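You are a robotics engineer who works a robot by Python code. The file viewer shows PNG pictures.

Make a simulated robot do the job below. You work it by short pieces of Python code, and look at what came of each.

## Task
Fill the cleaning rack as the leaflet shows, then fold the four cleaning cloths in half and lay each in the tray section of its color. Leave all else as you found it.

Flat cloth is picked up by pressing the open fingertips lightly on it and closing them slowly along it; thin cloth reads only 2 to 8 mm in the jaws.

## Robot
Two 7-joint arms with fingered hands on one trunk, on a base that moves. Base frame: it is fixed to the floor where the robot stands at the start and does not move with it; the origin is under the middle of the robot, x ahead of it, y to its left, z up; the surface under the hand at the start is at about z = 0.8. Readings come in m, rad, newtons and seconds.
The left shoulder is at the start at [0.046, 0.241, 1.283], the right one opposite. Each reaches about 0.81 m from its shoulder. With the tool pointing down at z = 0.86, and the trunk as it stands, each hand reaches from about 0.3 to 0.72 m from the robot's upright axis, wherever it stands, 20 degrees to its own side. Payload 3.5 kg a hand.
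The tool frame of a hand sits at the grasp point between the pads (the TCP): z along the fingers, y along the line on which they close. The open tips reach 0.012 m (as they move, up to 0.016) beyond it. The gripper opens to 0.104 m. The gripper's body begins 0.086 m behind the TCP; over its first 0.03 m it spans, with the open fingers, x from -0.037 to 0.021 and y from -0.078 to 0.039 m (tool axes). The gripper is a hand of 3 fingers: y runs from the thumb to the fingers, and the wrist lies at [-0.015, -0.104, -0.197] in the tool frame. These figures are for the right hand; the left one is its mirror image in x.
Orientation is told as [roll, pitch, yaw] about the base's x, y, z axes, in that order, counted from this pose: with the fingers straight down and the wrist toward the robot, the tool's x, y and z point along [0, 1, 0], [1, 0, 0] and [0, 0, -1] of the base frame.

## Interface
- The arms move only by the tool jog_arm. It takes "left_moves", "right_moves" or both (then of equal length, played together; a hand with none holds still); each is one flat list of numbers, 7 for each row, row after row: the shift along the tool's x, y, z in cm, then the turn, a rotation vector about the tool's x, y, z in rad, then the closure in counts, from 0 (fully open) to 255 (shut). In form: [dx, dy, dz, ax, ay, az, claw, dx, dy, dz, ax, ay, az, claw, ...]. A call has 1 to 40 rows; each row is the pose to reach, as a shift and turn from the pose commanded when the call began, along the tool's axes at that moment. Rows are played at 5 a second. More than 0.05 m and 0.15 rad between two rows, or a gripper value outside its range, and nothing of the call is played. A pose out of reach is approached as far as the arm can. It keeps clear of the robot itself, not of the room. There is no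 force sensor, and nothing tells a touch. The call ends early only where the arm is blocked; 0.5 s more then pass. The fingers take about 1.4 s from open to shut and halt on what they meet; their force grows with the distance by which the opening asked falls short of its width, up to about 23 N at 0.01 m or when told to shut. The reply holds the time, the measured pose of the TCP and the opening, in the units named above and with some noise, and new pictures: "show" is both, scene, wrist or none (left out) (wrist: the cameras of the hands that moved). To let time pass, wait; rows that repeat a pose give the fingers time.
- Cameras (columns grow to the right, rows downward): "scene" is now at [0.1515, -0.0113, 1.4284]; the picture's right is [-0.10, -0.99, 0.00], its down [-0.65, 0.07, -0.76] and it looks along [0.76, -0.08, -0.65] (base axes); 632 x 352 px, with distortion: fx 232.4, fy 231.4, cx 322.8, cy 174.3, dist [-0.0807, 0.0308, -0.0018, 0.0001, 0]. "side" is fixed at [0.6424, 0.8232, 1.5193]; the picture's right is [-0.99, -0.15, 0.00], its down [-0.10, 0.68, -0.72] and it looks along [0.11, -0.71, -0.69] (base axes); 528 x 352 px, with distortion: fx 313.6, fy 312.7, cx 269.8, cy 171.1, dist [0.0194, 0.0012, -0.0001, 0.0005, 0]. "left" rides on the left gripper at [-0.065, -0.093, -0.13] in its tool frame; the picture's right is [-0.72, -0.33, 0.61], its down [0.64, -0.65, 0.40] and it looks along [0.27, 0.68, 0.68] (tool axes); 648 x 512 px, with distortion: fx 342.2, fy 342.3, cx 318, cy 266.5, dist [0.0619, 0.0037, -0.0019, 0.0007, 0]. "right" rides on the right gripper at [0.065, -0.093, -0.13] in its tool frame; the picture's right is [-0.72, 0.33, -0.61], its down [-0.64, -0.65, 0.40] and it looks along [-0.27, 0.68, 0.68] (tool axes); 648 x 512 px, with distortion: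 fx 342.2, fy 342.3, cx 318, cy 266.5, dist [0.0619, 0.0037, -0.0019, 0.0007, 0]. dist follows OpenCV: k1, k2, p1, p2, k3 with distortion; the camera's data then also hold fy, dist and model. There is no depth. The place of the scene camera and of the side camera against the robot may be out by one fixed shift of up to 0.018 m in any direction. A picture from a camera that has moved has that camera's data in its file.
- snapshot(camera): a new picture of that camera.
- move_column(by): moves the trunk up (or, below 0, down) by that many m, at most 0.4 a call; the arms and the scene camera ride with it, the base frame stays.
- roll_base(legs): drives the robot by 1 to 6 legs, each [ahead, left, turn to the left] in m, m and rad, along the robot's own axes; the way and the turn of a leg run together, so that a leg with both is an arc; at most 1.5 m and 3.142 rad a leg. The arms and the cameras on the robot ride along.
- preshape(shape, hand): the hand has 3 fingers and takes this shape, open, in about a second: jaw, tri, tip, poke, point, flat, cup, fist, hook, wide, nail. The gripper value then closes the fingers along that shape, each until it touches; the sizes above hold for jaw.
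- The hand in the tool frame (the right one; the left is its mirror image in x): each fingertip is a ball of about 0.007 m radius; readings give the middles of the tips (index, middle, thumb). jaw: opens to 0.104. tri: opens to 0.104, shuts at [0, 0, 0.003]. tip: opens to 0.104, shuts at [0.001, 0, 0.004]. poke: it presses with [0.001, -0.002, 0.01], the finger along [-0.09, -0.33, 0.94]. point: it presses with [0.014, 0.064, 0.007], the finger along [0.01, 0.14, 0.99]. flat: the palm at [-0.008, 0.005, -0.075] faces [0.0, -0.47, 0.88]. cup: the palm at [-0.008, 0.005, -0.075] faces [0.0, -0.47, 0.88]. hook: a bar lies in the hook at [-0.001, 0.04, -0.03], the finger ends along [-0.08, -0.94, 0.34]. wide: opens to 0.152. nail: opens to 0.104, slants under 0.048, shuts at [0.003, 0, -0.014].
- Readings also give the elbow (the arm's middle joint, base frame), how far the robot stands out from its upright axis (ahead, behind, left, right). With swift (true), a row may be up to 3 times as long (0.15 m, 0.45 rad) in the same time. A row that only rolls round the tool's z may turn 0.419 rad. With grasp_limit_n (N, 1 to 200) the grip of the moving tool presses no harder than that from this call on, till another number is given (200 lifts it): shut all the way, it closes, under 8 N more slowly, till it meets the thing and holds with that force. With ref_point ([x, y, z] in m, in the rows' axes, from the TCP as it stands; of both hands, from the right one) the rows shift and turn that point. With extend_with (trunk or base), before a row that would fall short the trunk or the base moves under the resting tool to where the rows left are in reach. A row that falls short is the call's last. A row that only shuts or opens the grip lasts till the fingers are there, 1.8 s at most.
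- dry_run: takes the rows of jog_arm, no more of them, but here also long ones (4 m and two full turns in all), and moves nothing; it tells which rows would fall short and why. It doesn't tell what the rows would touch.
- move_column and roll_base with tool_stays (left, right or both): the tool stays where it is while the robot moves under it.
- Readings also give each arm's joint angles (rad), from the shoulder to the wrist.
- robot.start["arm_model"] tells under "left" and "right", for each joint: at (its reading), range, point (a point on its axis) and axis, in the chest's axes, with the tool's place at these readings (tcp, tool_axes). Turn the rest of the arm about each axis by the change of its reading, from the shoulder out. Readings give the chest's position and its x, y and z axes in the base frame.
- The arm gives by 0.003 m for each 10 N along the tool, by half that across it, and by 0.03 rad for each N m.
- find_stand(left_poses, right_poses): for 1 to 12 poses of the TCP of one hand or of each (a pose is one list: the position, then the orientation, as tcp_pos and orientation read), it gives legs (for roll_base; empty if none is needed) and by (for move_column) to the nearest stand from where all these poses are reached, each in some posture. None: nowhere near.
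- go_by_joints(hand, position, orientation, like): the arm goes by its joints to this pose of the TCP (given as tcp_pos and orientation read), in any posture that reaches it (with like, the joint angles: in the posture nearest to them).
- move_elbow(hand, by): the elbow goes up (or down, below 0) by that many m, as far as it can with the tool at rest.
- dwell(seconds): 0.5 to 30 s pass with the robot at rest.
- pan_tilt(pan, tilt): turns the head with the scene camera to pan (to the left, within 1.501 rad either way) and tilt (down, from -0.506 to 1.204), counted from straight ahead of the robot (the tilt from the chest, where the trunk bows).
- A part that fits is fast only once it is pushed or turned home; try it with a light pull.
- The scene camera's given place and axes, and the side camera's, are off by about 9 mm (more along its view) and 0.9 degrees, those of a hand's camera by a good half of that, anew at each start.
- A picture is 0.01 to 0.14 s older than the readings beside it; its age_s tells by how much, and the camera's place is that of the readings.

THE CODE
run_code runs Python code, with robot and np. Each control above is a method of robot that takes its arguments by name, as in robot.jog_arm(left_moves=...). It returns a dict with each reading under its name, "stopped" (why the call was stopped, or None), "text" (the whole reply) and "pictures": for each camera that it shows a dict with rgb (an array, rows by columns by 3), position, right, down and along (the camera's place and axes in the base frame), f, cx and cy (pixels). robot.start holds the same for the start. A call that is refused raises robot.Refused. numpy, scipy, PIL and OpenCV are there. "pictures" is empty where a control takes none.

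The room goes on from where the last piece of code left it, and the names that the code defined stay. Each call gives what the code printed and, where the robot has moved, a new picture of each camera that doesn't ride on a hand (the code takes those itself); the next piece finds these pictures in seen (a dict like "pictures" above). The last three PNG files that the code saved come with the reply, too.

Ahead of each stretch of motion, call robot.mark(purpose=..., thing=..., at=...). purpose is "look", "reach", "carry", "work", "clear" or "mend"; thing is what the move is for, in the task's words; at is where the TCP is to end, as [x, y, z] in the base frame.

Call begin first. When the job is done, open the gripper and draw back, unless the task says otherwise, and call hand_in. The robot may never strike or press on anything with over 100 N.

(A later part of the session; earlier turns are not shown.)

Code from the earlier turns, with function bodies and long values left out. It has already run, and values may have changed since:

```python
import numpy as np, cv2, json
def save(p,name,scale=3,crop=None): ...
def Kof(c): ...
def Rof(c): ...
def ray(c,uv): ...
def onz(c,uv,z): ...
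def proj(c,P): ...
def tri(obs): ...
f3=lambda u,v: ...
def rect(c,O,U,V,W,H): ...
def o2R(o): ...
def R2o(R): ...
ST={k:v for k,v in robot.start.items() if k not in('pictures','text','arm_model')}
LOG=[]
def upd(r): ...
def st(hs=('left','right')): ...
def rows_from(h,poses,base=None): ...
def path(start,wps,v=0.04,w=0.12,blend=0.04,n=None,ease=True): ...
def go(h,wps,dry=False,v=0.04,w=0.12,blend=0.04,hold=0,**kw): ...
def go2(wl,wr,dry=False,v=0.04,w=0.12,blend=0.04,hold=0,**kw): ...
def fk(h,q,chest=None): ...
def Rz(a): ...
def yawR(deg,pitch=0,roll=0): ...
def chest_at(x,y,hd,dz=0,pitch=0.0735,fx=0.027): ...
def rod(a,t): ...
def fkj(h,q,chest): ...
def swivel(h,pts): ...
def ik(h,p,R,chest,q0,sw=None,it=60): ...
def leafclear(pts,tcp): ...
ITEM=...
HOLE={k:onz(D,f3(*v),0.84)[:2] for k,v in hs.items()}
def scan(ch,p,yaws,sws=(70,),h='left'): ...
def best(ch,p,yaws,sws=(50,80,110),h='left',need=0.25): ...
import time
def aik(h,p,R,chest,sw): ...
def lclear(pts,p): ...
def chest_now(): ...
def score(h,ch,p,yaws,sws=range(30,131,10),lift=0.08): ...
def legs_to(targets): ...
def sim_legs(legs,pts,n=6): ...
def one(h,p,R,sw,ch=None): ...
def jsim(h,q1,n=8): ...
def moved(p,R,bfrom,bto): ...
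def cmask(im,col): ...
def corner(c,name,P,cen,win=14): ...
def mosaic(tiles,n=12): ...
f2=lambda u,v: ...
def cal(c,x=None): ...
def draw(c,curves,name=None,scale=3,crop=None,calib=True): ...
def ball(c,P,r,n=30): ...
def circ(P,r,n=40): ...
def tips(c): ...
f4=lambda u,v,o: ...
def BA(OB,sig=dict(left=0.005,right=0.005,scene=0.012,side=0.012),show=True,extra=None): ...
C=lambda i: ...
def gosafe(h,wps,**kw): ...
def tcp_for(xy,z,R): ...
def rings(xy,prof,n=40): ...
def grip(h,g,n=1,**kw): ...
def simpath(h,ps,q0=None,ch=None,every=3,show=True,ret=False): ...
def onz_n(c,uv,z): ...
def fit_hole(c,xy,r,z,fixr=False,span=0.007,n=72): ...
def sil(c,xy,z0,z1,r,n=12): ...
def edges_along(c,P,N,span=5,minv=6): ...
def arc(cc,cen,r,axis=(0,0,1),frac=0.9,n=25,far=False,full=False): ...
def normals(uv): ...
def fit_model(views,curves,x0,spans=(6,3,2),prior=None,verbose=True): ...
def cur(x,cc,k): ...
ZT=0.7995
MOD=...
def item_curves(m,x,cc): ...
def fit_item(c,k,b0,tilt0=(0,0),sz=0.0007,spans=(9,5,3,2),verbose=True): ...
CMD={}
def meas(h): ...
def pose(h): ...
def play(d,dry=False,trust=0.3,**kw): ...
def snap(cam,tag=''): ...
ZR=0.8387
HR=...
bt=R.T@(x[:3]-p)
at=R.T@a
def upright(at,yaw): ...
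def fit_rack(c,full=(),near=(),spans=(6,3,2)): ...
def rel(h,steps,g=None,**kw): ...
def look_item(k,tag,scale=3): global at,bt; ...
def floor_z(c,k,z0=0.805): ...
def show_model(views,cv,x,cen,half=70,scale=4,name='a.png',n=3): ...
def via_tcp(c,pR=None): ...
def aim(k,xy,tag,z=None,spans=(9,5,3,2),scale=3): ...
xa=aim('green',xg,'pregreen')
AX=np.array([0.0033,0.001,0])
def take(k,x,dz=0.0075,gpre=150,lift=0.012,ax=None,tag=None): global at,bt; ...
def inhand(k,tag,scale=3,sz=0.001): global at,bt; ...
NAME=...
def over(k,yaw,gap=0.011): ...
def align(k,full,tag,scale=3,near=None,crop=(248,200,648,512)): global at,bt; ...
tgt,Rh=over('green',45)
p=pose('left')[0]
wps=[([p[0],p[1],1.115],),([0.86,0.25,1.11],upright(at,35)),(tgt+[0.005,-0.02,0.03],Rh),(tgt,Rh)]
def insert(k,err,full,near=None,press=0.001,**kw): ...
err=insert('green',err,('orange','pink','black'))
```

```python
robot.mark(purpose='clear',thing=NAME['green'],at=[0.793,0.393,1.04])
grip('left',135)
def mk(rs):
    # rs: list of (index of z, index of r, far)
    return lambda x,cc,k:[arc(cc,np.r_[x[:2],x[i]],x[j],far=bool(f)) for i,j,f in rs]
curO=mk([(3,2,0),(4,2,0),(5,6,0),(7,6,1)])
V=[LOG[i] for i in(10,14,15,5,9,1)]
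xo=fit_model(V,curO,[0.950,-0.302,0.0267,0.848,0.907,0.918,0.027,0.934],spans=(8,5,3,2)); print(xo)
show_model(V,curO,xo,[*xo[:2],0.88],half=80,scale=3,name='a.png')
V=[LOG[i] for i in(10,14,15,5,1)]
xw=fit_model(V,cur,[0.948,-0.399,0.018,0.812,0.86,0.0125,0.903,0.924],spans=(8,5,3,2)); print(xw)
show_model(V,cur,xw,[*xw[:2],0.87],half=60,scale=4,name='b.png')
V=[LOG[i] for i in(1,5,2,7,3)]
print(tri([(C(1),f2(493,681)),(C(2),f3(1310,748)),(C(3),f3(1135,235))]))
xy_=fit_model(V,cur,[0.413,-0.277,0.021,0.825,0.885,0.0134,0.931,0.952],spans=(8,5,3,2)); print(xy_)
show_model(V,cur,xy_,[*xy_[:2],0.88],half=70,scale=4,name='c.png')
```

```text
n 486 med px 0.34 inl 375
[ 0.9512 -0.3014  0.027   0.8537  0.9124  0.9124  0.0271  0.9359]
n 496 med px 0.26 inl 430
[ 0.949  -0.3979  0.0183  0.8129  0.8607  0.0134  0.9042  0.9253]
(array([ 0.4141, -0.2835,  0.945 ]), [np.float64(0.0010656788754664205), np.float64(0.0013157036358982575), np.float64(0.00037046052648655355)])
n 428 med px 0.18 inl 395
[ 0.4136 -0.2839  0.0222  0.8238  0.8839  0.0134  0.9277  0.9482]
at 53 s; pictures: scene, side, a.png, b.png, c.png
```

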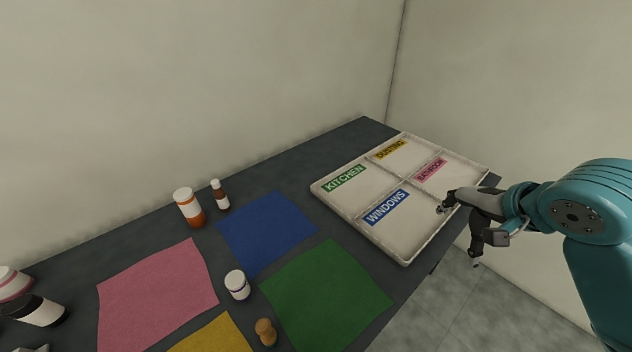

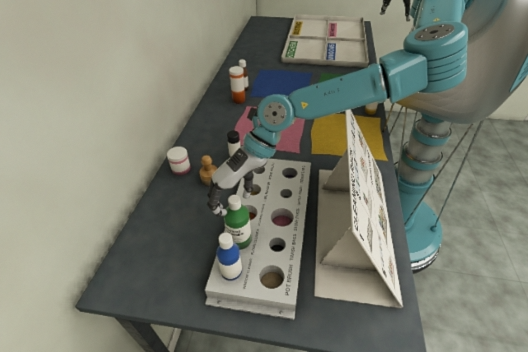

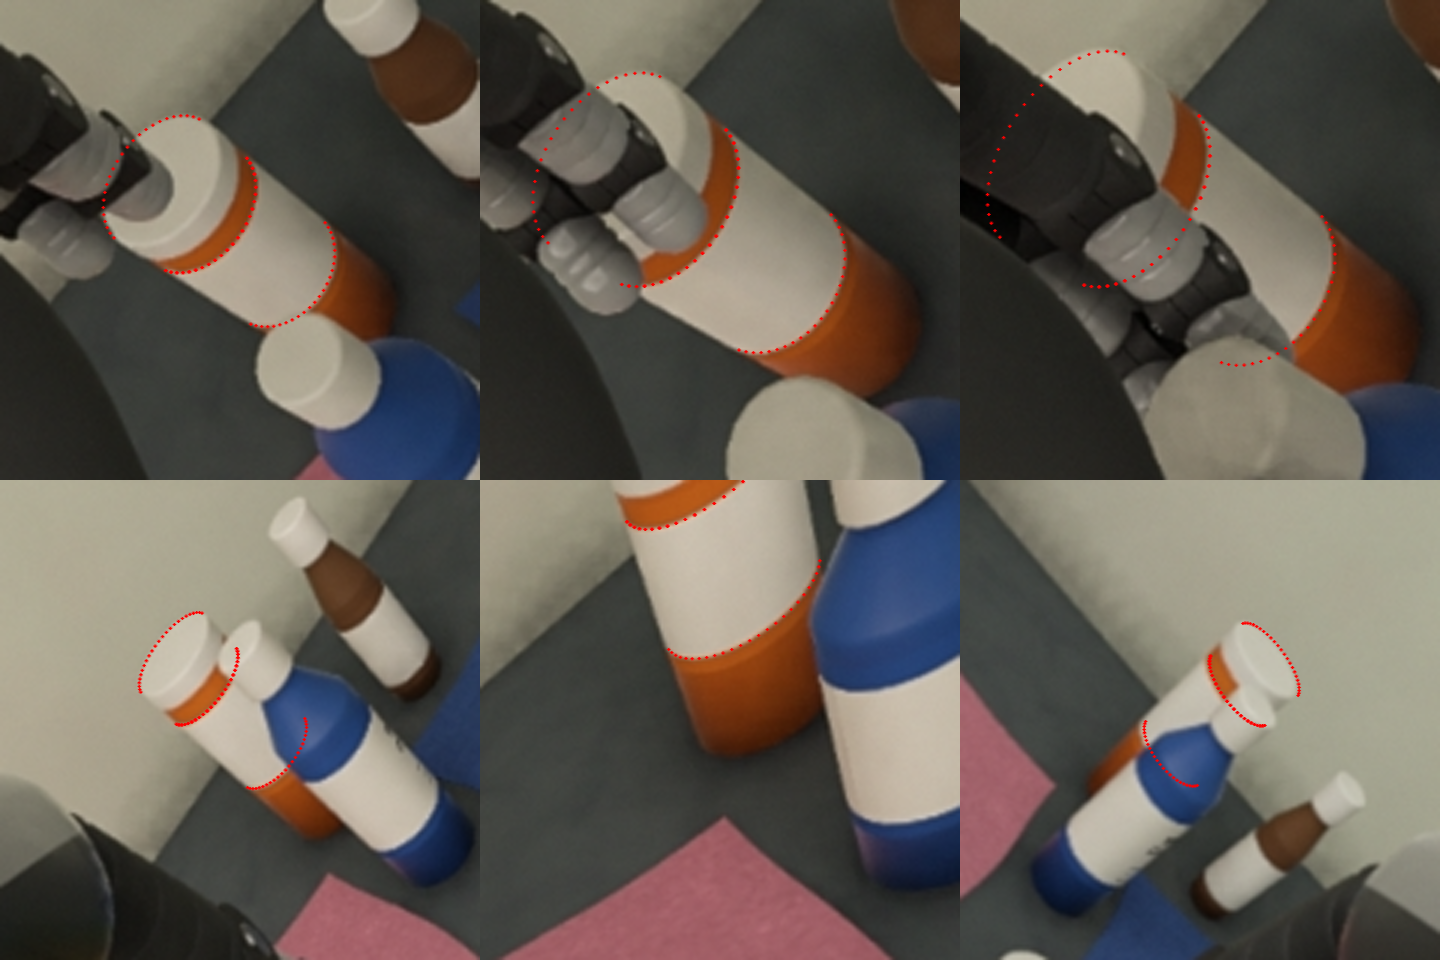

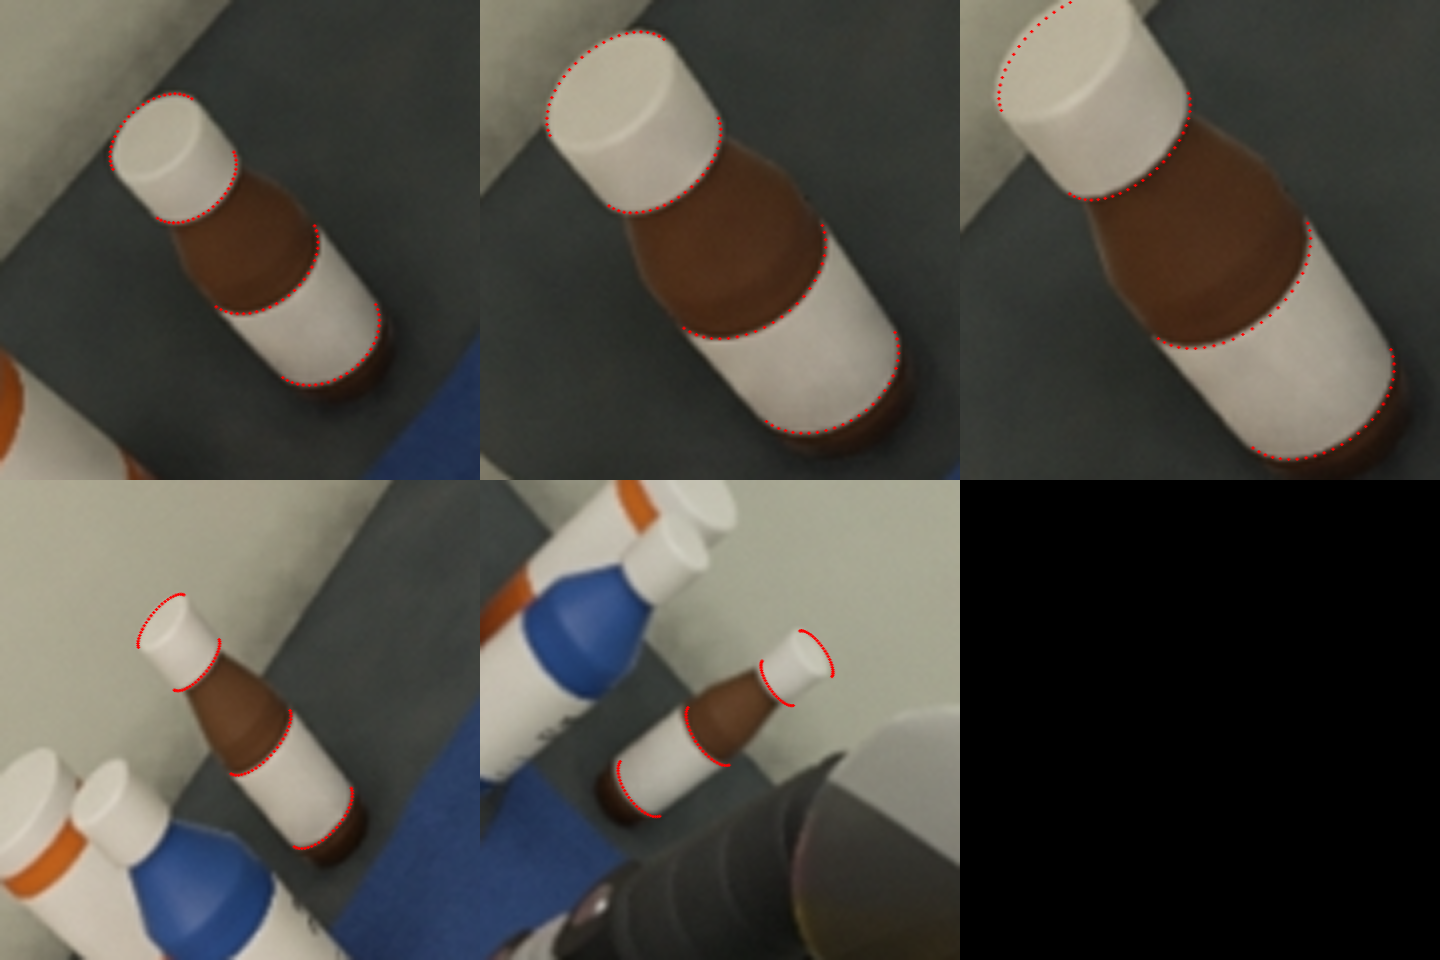

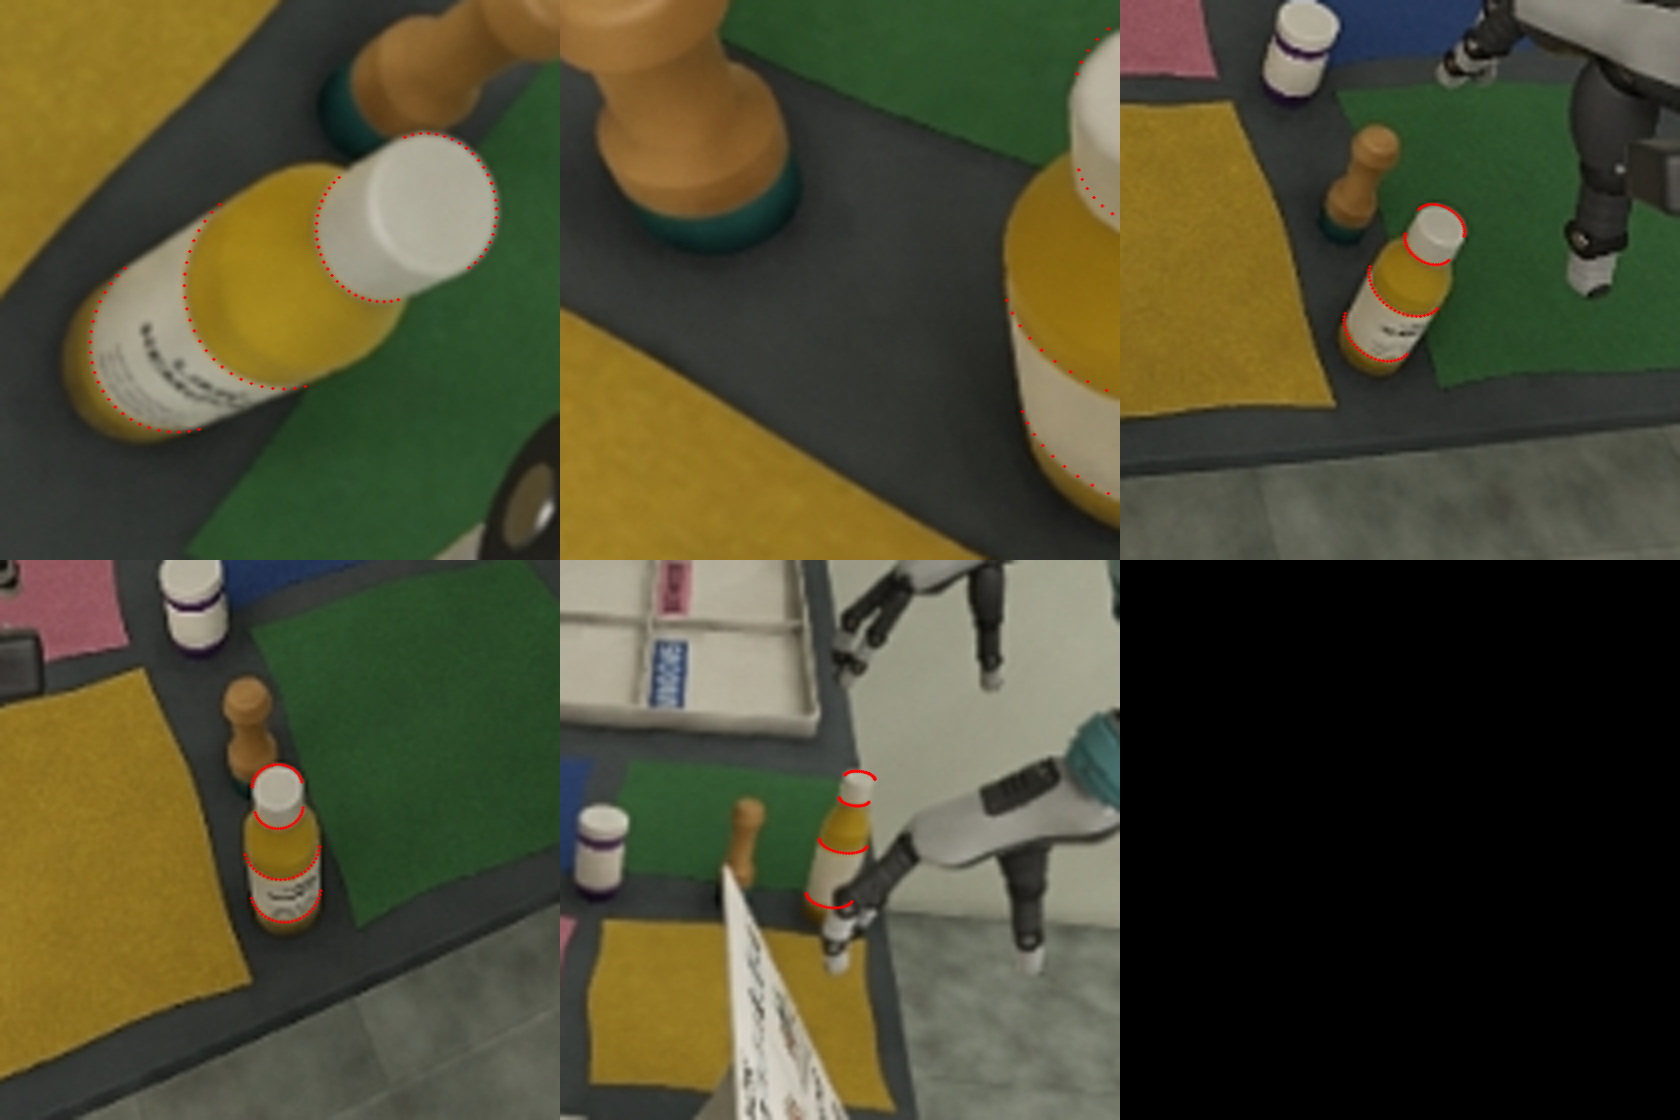

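```python
MOD['orange']=dict(rings=[(xo[3]-ZT,0.027,0),(xo[4]-ZT,0.027,0),(xo[7]-ZT,0.0271,1)],h=xo[7]-ZT,r=0.0265)
MOD['brown']=dict(rings=[(xw[3]-ZT,xw[2],0),(xw[4]-ZT,xw[2],0),(xw[6]-ZT,0.0134,0),(xw[7]-ZT,0.0134,1)],h=xw[7]-ZT,r=0.018)
MOD['yellow']=dict(rings=[(xy_[3]-ZT,0.0214,0),(xy_[4]-ZT,0.0214,0),(xy_[6]-ZT,0.0134,0),(xy_[7]-ZT,0.0134,1)],h=xy_[7]-ZT,r=0.021)
ITEM.update(orange=(*xo[:2],0.923),brown=(*xw[:2],0.918),yellow=(*xy_[:2],0.941),pot=(0.943,0.168,0.875),black=(0.883,0.06,0.888),pink=(1.05,0.135,0.855),brush=(0.502,-0.292,0.895),purple=(0.64,-0.298,0.872))
fl=lambda t:[float(v) for v in t]
for b in[(0.2,-0.19,-38),(0.2,-0.24,-40),(0.2,-0.28,-40),(0.2,-0.25,-45),(0.2,-0.3,-35)]:
    ch=chest_at(b[0],b[1],np.radians(b[2]),0); print(b)
    for k in('orange','brown'):
        print('  ',k,fl(score('left',ch,ITEM[k],range(-45,1,15),[90,100])),fl(score('left',ch,[*HOLE[k],ITEM[k][2]+0.009],[15,25],[100,110])),fl(score('left',ch,[*HOLE[k],ITEM[k][2]+0.009],[35,45],[100,110])))
for b in[(0.2,-0.1,-20,0),(0.1,-0.1,-20,0),(0.15,-0.05,-25,0),(0.2,0,-30,0),(0.2,0,-30,0.1),(0.2,-0.1,-30,0.1),(0.2,-0.19,-38,0.15)]:
    ch=chest_at(b[0],b[1],np.radians(b[2]),b[3]); k='yellow'
    print(b,fl(score('left',ch,ITEM[k],range(-105,1,15),[70,80,90,100])),fl(score('left',ch,[*HOLE[k],ITEM[k][2]+0.009],[15,25,35],[100,110])))
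```

```text
(0.2, -0.19, -38)
   orange [1.3, -15.0, 90.0, 0.86, 0.186, 0.548] [0.95, 25.0, 110.0, 0.43, 0.107, 0.461] [1.09, 45.0, 110.0, 0.45, 0.116, 0.451]
   brown [-0.52, -30.0, 90.0, 0.17, 0.237, 0.593] [1.08, 25.0, 110.0, 0.42, 0.115, 0.368] [1.18, 35.0, 110.0, 0.41, 0.121, 0.367]
(0.2, -0.24, -40)
   orange [2.35, -15.0, 90.0, 1.09, 0.194, 0.521] [0.92, 25.0, 110.0, 0.4, 0.105, 0.498] [1.06, 45.0, 110.0, 0.43, 0.113, 0.484]
   brown [0.78, -15.0, 90.0, 0.72, 0.243, 0.561] [0.98, 25.0, 110.0, 0.43, 0.109, 0.389] [1.18, 45.0, 110.0, 0.43, 0.121, 0.386]
(0.2, -0.28, -40)
   orange [2.5, -15.0, 90.0, 1.16, 0.2, 0.509] [0.91, 25.0, 110.0, 0.4, 0.104, 0.528] [1.03, 45.0, 110.0, 0.41, 0.112, 0.513]
   brown [1.5, -15.0, 90.0, 0.91, 0.252, 0.542] [0.93, 25.0, 110.0, 0.41, 0.106, 0.41] [1.11, 45.0, 110.0, 0.43, 0.116, 0.405]
(0.2, -0.25, -45)
   orange [2.46, -15.0, 90.0, 1.12, 0.198, 0.501] [0.71, 15.0, 110.0, 0.3, 0.103, 0.523] [0.75, 45.0, 110.0, 0.32, 0.113, 0.496]
   brown [1.71, -15.0, 90.0, 0.96, 0.244, 0.537] [0.65, 25.0, 110.0, 0.29, 0.107, 0.394] [0.91, 45.0, 110.0, 0.39, 0.118, 0.389]
(0.2, -0.3, -35)
   orange [2.35, -15.0, 90.0, 1.09, 0.204, 0.521] [0.9, 25.0, 110.0, 0.31, 0.104, 0.539] [0.96, 45.0, 110.0, 0.34, 0.111, 0.525]
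   brown [1.08, -15.0, 90.0, 0.81, 0.259, 0.553] [0.92, 25.0, 110.0, 0.43, 0.105, 0.423] [1.09, 45.0, 110.0, 0.42, 0.115, 0.418]
(0.2, -0.1, -20, 0) [1.07, -105.0, 90.0, 0.48, 0.136, 0.355] [1.25, 35.0, 100.0, 0.67, 0.125, 0.397]
(0.1, -0.1, -20, 0) [1.63, -105.0, 100.0, 0.64, 0.148, 0.402] [1.1, 35.0, 110.0, 0.6, 0.127, 0.491]
(0.15, -0.05, -25, 0) [1.64, -105.0, 100.0, 0.57, 0.155, 0.399] [1.27, 35.0, 100.0, 0.75, 0.126, 0.423]
(0.2, 0, -30, 0) [1.37, -105.0, 90.0, 0.48, 0.139, 0.41] [1.08, 25.0, 100.0, 0.47, 0.135, 0.353]
(0.2, 0, -30, 0.1) [1.32, -105.0, 80.0, 0.46, 0.139, 0.455] [1.53, 35.0, 100.0, 0.72, 0.149, 0.408]
(0.2, -0.1, -30, 0.1) [1.09, -105.0, 80.0, 0.58, 0.144, 0.378] [1.21, 15.0, 110.0, 0.65, 0.137, 0.42]
(0.2, -0.19, -38, 0.15) [0.45, -45.0, 70.0, 0.35, 0.221, 0.342] [0.58, 15.0, 110.0, 0.28, 0.134, 0.48]
at 53 s; pictures: none, as the robot has not moved
```

```python
Ro=yawR(-15); t=tcp_for(xo[:2],0.924,Ro); p=pose('left')[0]
wps=[(p+[0,-0.003,0.05],),([0.83,0.05,1.04],yawR(15),90),(t+[-0.02,0.03,0.07],Ro,65),(t+[0,0,0.03],Ro,65)]
q,_=simpath('left',path((*pose('left'),130),wps),every=5,ret=True)
h=np.r_[HOLE['orange'],0.933]
simpath('left',path((t,Ro,255),[(t+[0,0,0.07],),([0.79,-0.02,1.0],yawR(10)),(h+[0,-0.03,0.07],yawR(22)),(h,)]),q0=q,every=5)
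robot.mark(purpose='reach',thing=NAME['orange'],at=fl(t))
r=gosafe('left',wps); st('left')
xa=aim('orange',xo,'preorange')
```

```text
[0.79 0.39 1.  ] sw 104 elb [0.44 0.27 1.27] c 0.158 m 0.44 e 0.000 [ 1.63  2.13 -1.85  1.37  1.1  -0.81  0.96]
[0.81 0.21 1.04] sw 98 elb [0.45 0.27 1.29] c 0.185 m 0.47 e 0.000 [ 1.57  2.09 -1.69  1.89  0.94 -1.05  1.18]
[0.84 0.02 1.04] sw 96 elb [0.56 0.22 1.28] c 0.198 m 0.48 e 0.000 [ 1.58  1.72 -1.68  2.03  0.87 -1.21  1.35]
[ 0.9  -0.17  1.01] sw 97 elb [0.66 0.1  1.26] c 0.192 m 0.84 e 0.000 [ 1.55  1.17 -1.69  1.67  0.88 -1.12  1.29]
[ 0.95 -0.3   0.95] sw 98 elb [ 0.68 -0.05  1.23] c 0.199 m 0.88 e 0.000 [ 1.45  0.65 -1.68  0.97  1.02 -0.86  1.  ]
worst [np.float64(0.1578069071090536), np.float64(0.4004643970161239)]
[ 0.95 -0.3   0.94] sw 98 elb [ 0.68 -0.06  1.22] c 0.198 m 0.88 e 0.000 [ 1.43  0.64 -1.68  0.95  1.01 -0.84  1.  ]
[ 0.87 -0.16  1.  ] sw 98 elb [0.65 0.11 1.26] c 0.190 m 0.71 e 0.000 [ 1.53  1.21 -1.71  1.8   0.81 -1.17  1.43]
[0.79 0.02 1.  ] sw 102 elb [0.53 0.24 1.28] c 0.170 m 0.31 e 0.000 [ 1.49  1.81 -1.75  2.2   0.72 -1.17  1.52]
[0.79 0.22 1.  ] sw 109 elb [0.44 0.27 1.31] c 0.164 m 0.41 e 0.000 [ 1.42  2.16 -1.76  1.89  0.96 -0.76  1.08]
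[0.79 0.31 0.93] sw 122 elb [0.46 0.27 1.29] c 0.118 m 0.49 e 0.000 [ 1.47  2.07 -2.05  1.51  1.08 -0.42  0.93]
worst [np.float64(0.11847847688516812), np.float64(0.31142606737474265)]
left [0.9499, -0.3046, 0.955] [-0.002, 0.0, -0.256] w 0.0773 elb [0.6788, -0.0552, 1.2277] q [1.443, 0.644, -1.674, 0.96, 1.014, -0.862, 1.0]
base [0.201, -0.1898, -0.66] chest [0.221, -0.2053, 1.2824] [0.7886, -0.6105, -0.0737] t 58.0
n 72 med px 0.20 inl 64
aim orange [ 0.9507 -0.3012  0.8017] shift [-0.5508  0.1817]
at 58 s; pictures: scene, side, a.png
```

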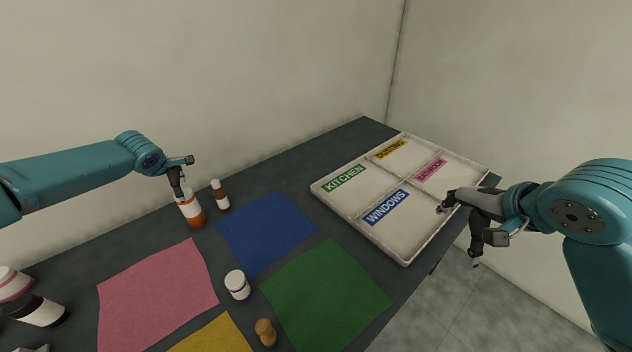

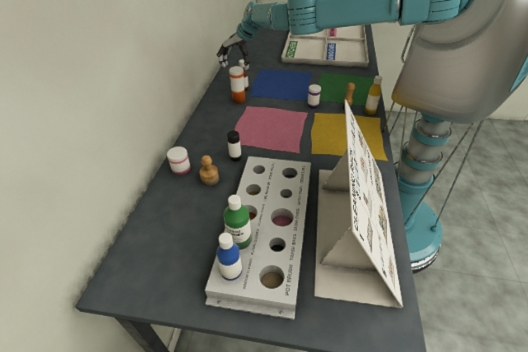

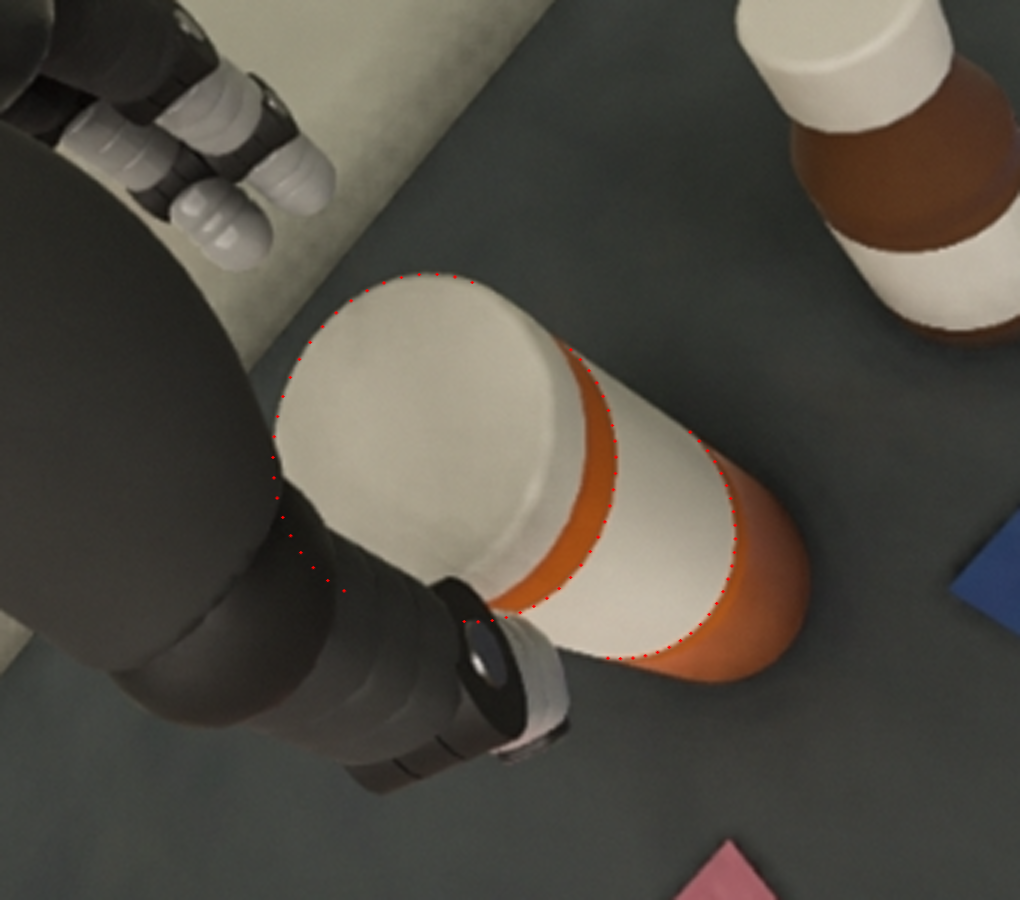

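```python
c=take('orange',xa,dz=0.013,gpre=85,ax=(0.0033,0.0007,0)); st('left')
```

```text
w 0.0466 [[-0.0055, 0.0269, 0.0043], [0.0114, 0.0271, 0.0039], [0.0001, -0.0365, 0.0031]]
w 0.0414 [[-0.006, 0.0264, 0.0043], [0.011, 0.0262, 0.0034], [0.0003, -0.0342, 0.0035]]
n 58 med px 0.14 inl 58
in hand: was [0.0034 0.0007 0.1234] now [0.0027 0.     0.1233] [-0.0026 -0.0067 -1.    ]
left [0.9495, -0.3037, 0.9353] [-0.002, 0.0, -0.256] w 0.0414 elb [0.677, -0.0589, 1.2163] q [1.401, 0.628, -1.66, 0.922, 0.995, -0.829, 1.002]
base [0.201, -0.1898, -0.66] chest [0.2214, -0.2054, 1.2823] [0.7885, -0.6105, -0.0741] t 62.0
at 62 s; pictures: scene, side, a.png
```

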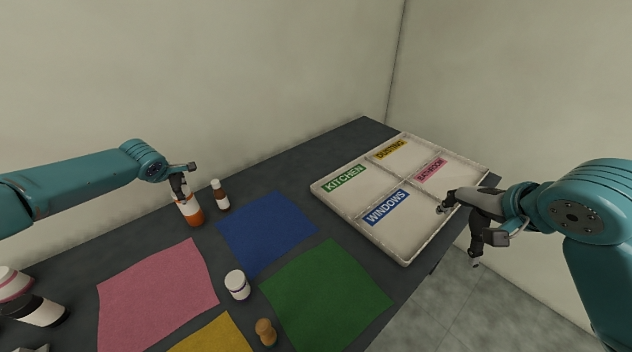

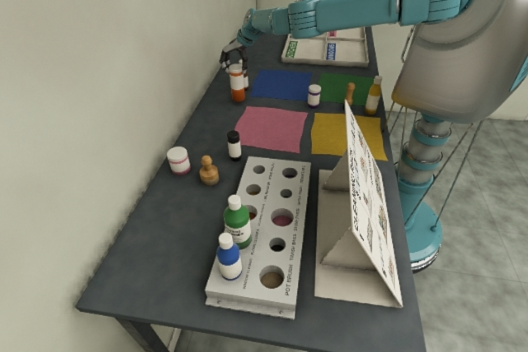

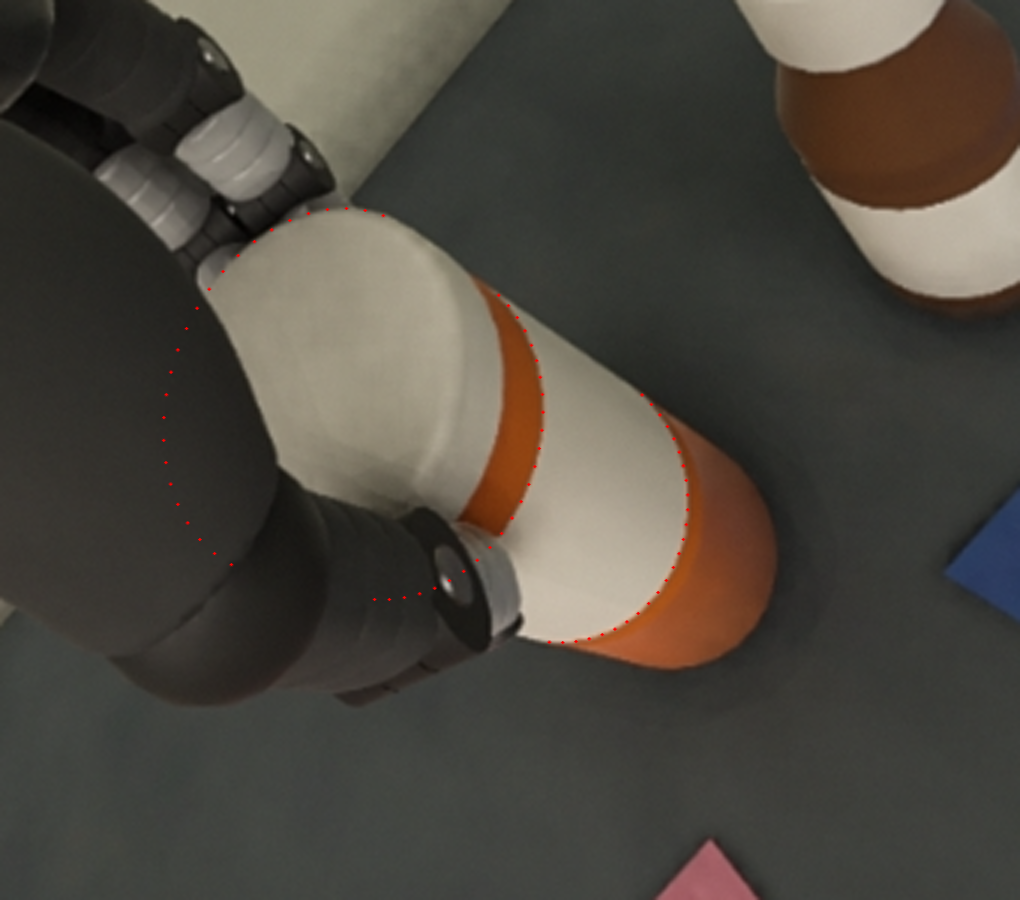

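```python
tgt,Rh=over('orange',22,gap=0.009); p=pose('left')[0]
wps=[([p[0]-0.01,p[1]+0.005,1.02],),([0.795,-0.02,1.035],upright(at,10)),(tgt+[0,-0.03,0.035],Rh),(tgt,Rh)]
r=gosafe('left',wps,v=0.035); st('left')
err=align('orange',('yellow','pink'),'overorange')
```

```text
left [0.7943, 0.3113, 0.9734] [-0.004, 0.003, 0.382] w 0.0406 elb [0.4354, 0.2694, 1.2828] q [1.576, 2.145, -1.941, 1.552, 1.161, -0.595, 0.742]
base [0.201, -0.1898, -0.66] chest [0.2211, -0.2057, 1.2854] [0.7886, -0.6106, -0.0726] t 67.0
n 60 med px 0.17 inl 55
n 77 med px 0.27 inl 75
tool [ 0.0023 -0.0002  0.1235] was [0.0027 0.     0.1233] axis [-0.0045  0.0042  1.    ] rack [ 2.0017 -2.5087  2.9165]
hole - bottom (mm) [-2.1656 -2.5755 -8.3215]
at 67 s; pictures: scene, side, a.png
```

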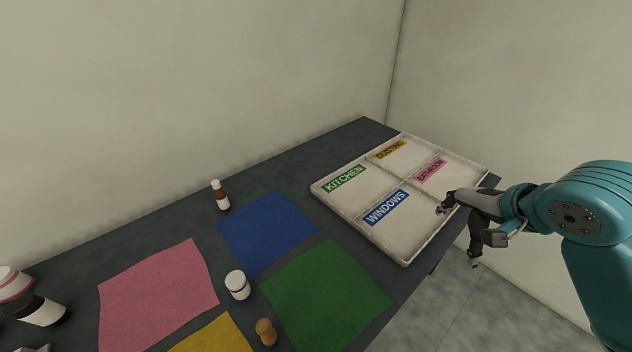

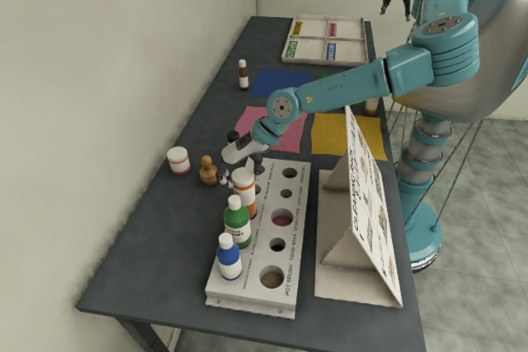

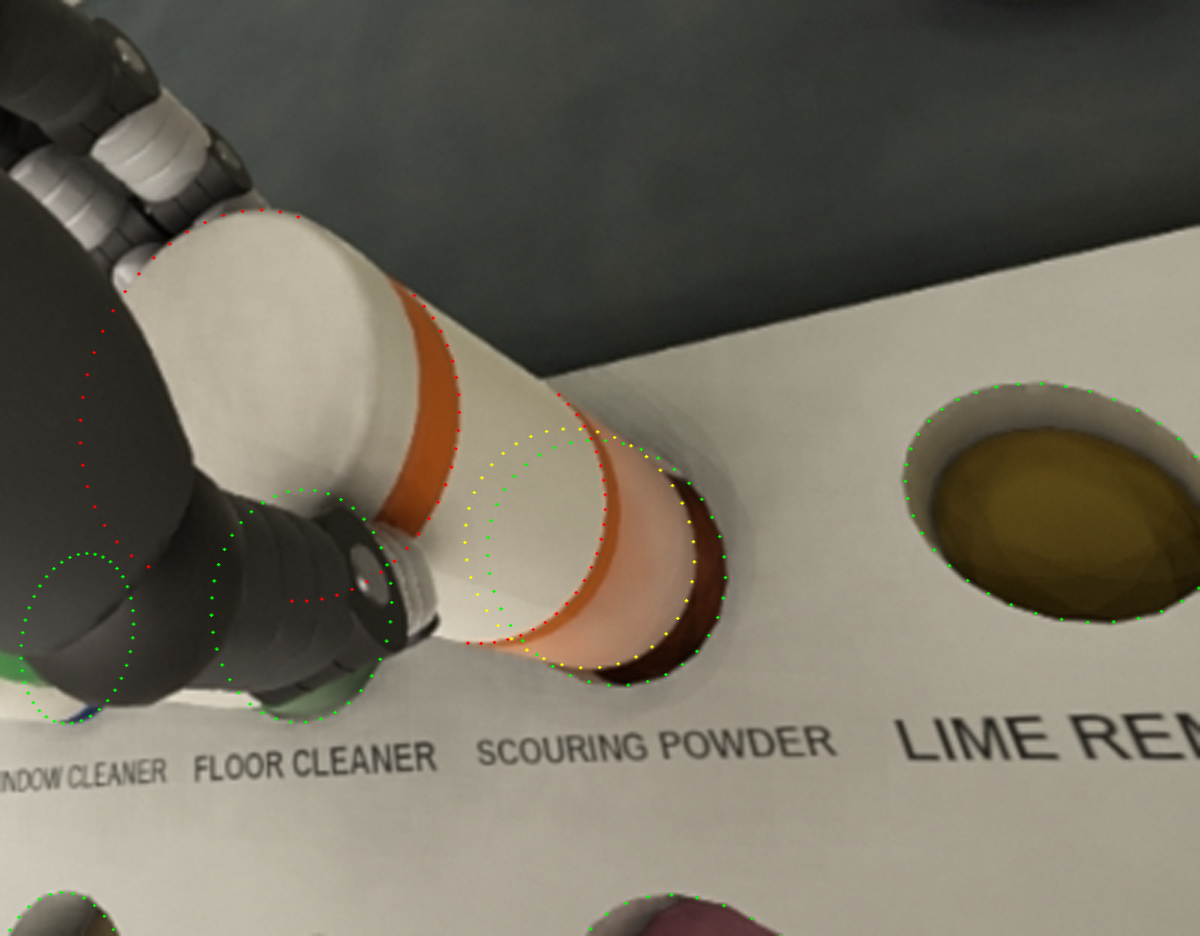

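```python
err=insert('orange',err,('yellow','pink')); st('left')
```

```text
n 60 med px 0.15 inl 55
n 87 med px 0.23 inl 72
tool [ 0.0019 -0.0002  0.1235] was [ 0.0023 -0.0002  0.1235] axis [-0.0052  0.0047  1.    ] rack [ 1.2786 -2.5412  3.3801]
hole - bottom (mm) [ 0.0388  0.7506 -3.1178]
went 0.011099999999999999 of 0.009117849851510202
n 59 med px 0.15 inl 55
shift in hand [-0.4629 -0.0088 -0.1195]
total 0.034599999999999964 expected 0.0331178498515102
left [0.791, 0.309, 0.9341] [-0.002, 0.003, 0.38] w 0.0406 elb [0.446, 0.2708, 1.2697] q [1.628, 2.098, -2.094, 1.504, 1.073, -0.499, 0.843]
base [0.201, -0.1898, -0.66] chest [0.221, -0.2057, 1.2854] [0.7886, -0.6106, -0.0726] t 69.8
at 70 s; pictures: scene, side, a.png
```

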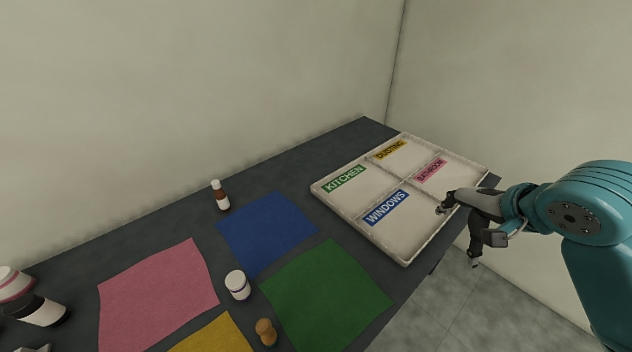

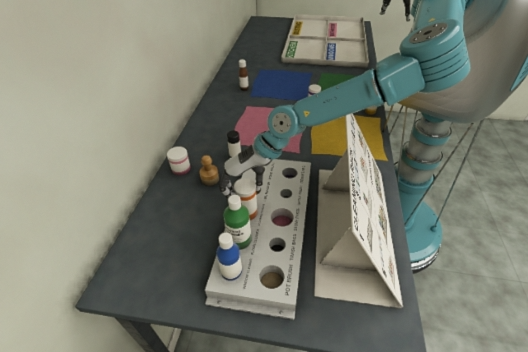

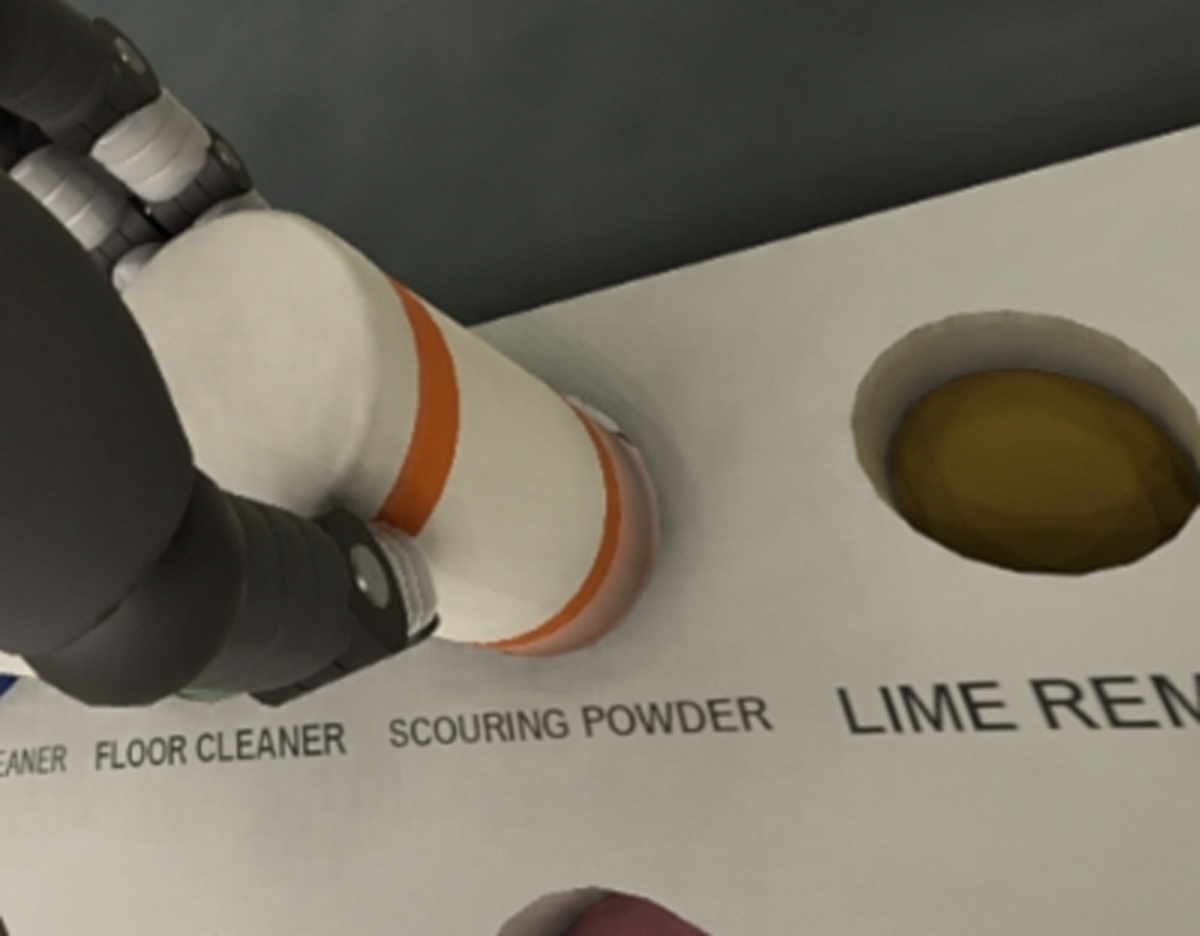

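```python
def drive(targets,**kw):
    r=upd(robot.roll_base(legs=legs_to(targets),**kw)); CMD.clear(); return r
robot.mark(purpose='clear',thing=NAME['orange'],at=[0.79,0.30,1.0])
grip('left',85)
B_=(0.2,-0.28,np.radians(-40)); Rw=yawR(-15); t=tcp_for(xw[:2],0.918,Rw); p=pose('left')[0]
tp,tR=moved(t+[-0.015,0.01,0.06],Rw,B_,ST['robot x, y, heading']); print(tp)
robot.mark(purpose='reach',thing=NAME['brown'],at=fl(t))
r=gosafe('left',[(p+[0,-0.003,0.06],),([0.82,0.0,1.02],yawR(8),110),(tp,tR,130)])
drive([B_]); 
r=gosafe('left',[(t+[0,0,0.025],Rw,135)]); st('left')
xa=aim('brown',xw,'prebrown')
```

```text
[ 0.9369 -0.2727  0.978 ]
left [0.9487, -0.4017, 0.9431] [0.0, 0.004, -0.258] w 0.0491 elb [0.6848, -0.153, 1.2277] q [1.45, 0.681, -1.737, 0.976, 1.03, -0.831, 1.045]
base [0.1991, -0.2805, -0.695] chest [0.2187, -0.296, 1.2824] [0.7652, -0.6395, -0.0741] t 78.6
n 101 med px 0.17 inl 90
aim brown [ 0.9467 -0.3977  0.801 ] shift [-2.2789  0.2393]
at 79 s; pictures: scene, side, a.png
```

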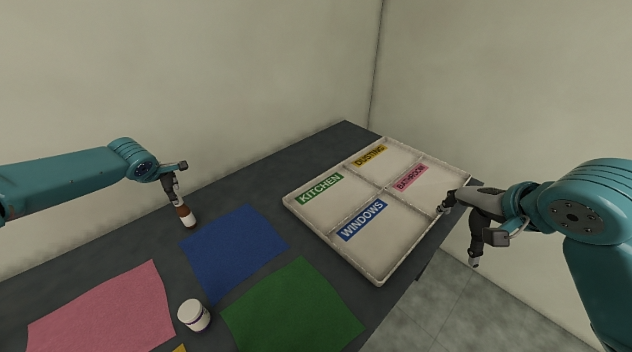

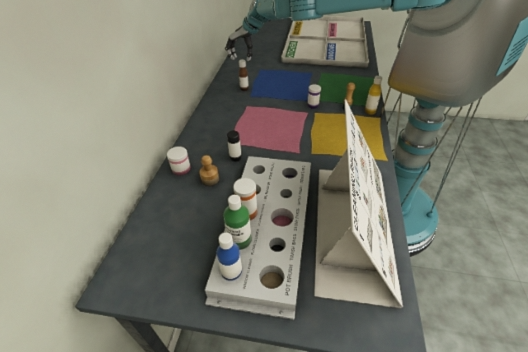

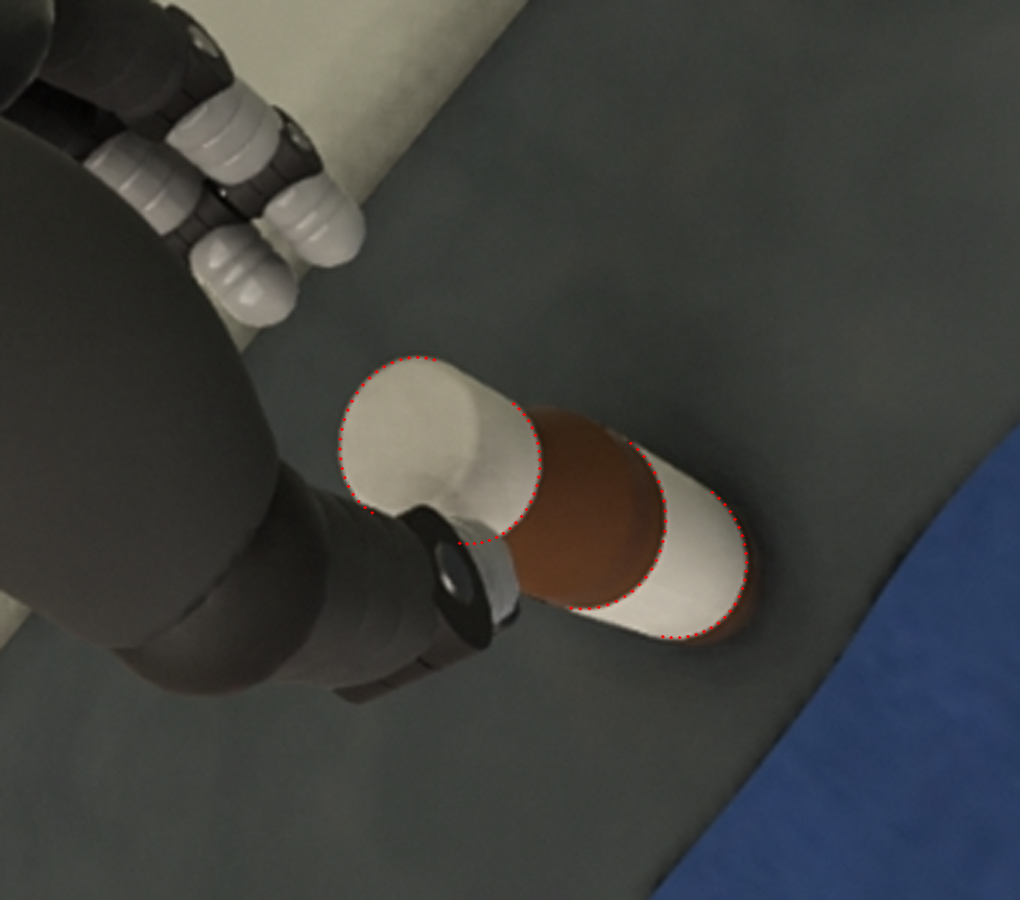

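```python
c=take('brown',xa); 
assert ST['left_grip_width']>0.012 and abs(bt[2]-0.1183)<0.004
tgt,Rh=over('brown',28,gap=0.009); p=pose('left')[0]
wps=[([p[0]-0.005,p[1]+0.003,1.0],),([0.80,-0.12,1.02],upright(at,12)),(tgt+[0,-0.03,0.04],Rh),(tgt,Rh)]
q,w=simpath('left',path((*pose('left'),255),wps+[(tgt-[0,0,0.04],)]),every=5,ret=True)
assert w[0]>0.095
r=gosafe('left',wps,v=0.035); st('left')
err=align('brown',('yellow','purple','brush'),'overbrown')
```

```text
w 0.0168 [[-0.006, 0.0151, 0.0043], [0.0116, 0.0158, 0.0036], [0.0006, -0.0181, 0.0031]]
w 0.0167 [[-0.0065, 0.0146, 0.0038], [0.0114, 0.0145, 0.0049], [0.0006, -0.0181, 0.0031]]
n 88 med px 0.17 inl 79
in hand: was [0.0033 0.0011 0.1183] now [-0.0001  0.0003  0.1172] [ 0.027   0.0223 -0.9994]
[ 0.94 -0.4   0.95] sw 100 elb [ 0.69 -0.15  1.23] c 0.262 m 0.84 e 0.000 [ 1.46  0.71 -1.72  1.04  1.   -0.86  1.07]
[ 0.87 -0.26  1.01] sw 98 elb [0.66 0.01 1.27] c 0.215 m 0.69 e 0.000 [ 1.59  1.24 -1.75  1.82  0.83 -1.22  1.45]
[ 0.8  -0.08  1.02] sw 99 elb [0.55 0.13 1.28] c 0.184 m 0.29 e 0.000 [ 1.58  1.8  -1.77  2.22  0.73 -1.31  1.55]
[0.79 0.11 1.  ] sw 105 elb [0.45 0.17 1.29] c 0.155 m 0.40 e 0.000 [ 1.54  2.17 -1.84  2.    0.77 -0.98  1.34]
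[0.78 0.14 0.92] sw 113 elb [0.46 0.17 1.27] c 0.107 m 0.45 e 0.000 [ 1.61  2.11 -2.11  1.82  0.62 -0.78  1.45]
worst [np.float64(0.10726163137142196), np.float64(0.2922652033983706)]
left [0.7862, 0.139, 0.9628] [0.023, -0.02, 0.485] w 0.0156 elb [0.4463, 0.1743, 1.2813] q [1.564, 2.164, -1.96, 1.876, 0.735, -0.834, 1.33]
base [0.1991, -0.2805, -0.695] chest [0.2199, -0.2952, 1.2833] [0.7652, -0.6395, -0.0745] t 86.9
n 87 med px 0.10 inl 78
n 80 med px 0.16 inl 71
tool [-0.0004 -0.0003  0.1171] was [-0.0001  0.0003  0.1172] axis [0.0008 0.012  0.9999] rack [ 0.3215 -0.6794  0.2185]
hole - bottom (mm) [-0.7823 -0.216  -6.8495]
at 87 s; pictures: scene, side, a.png
```

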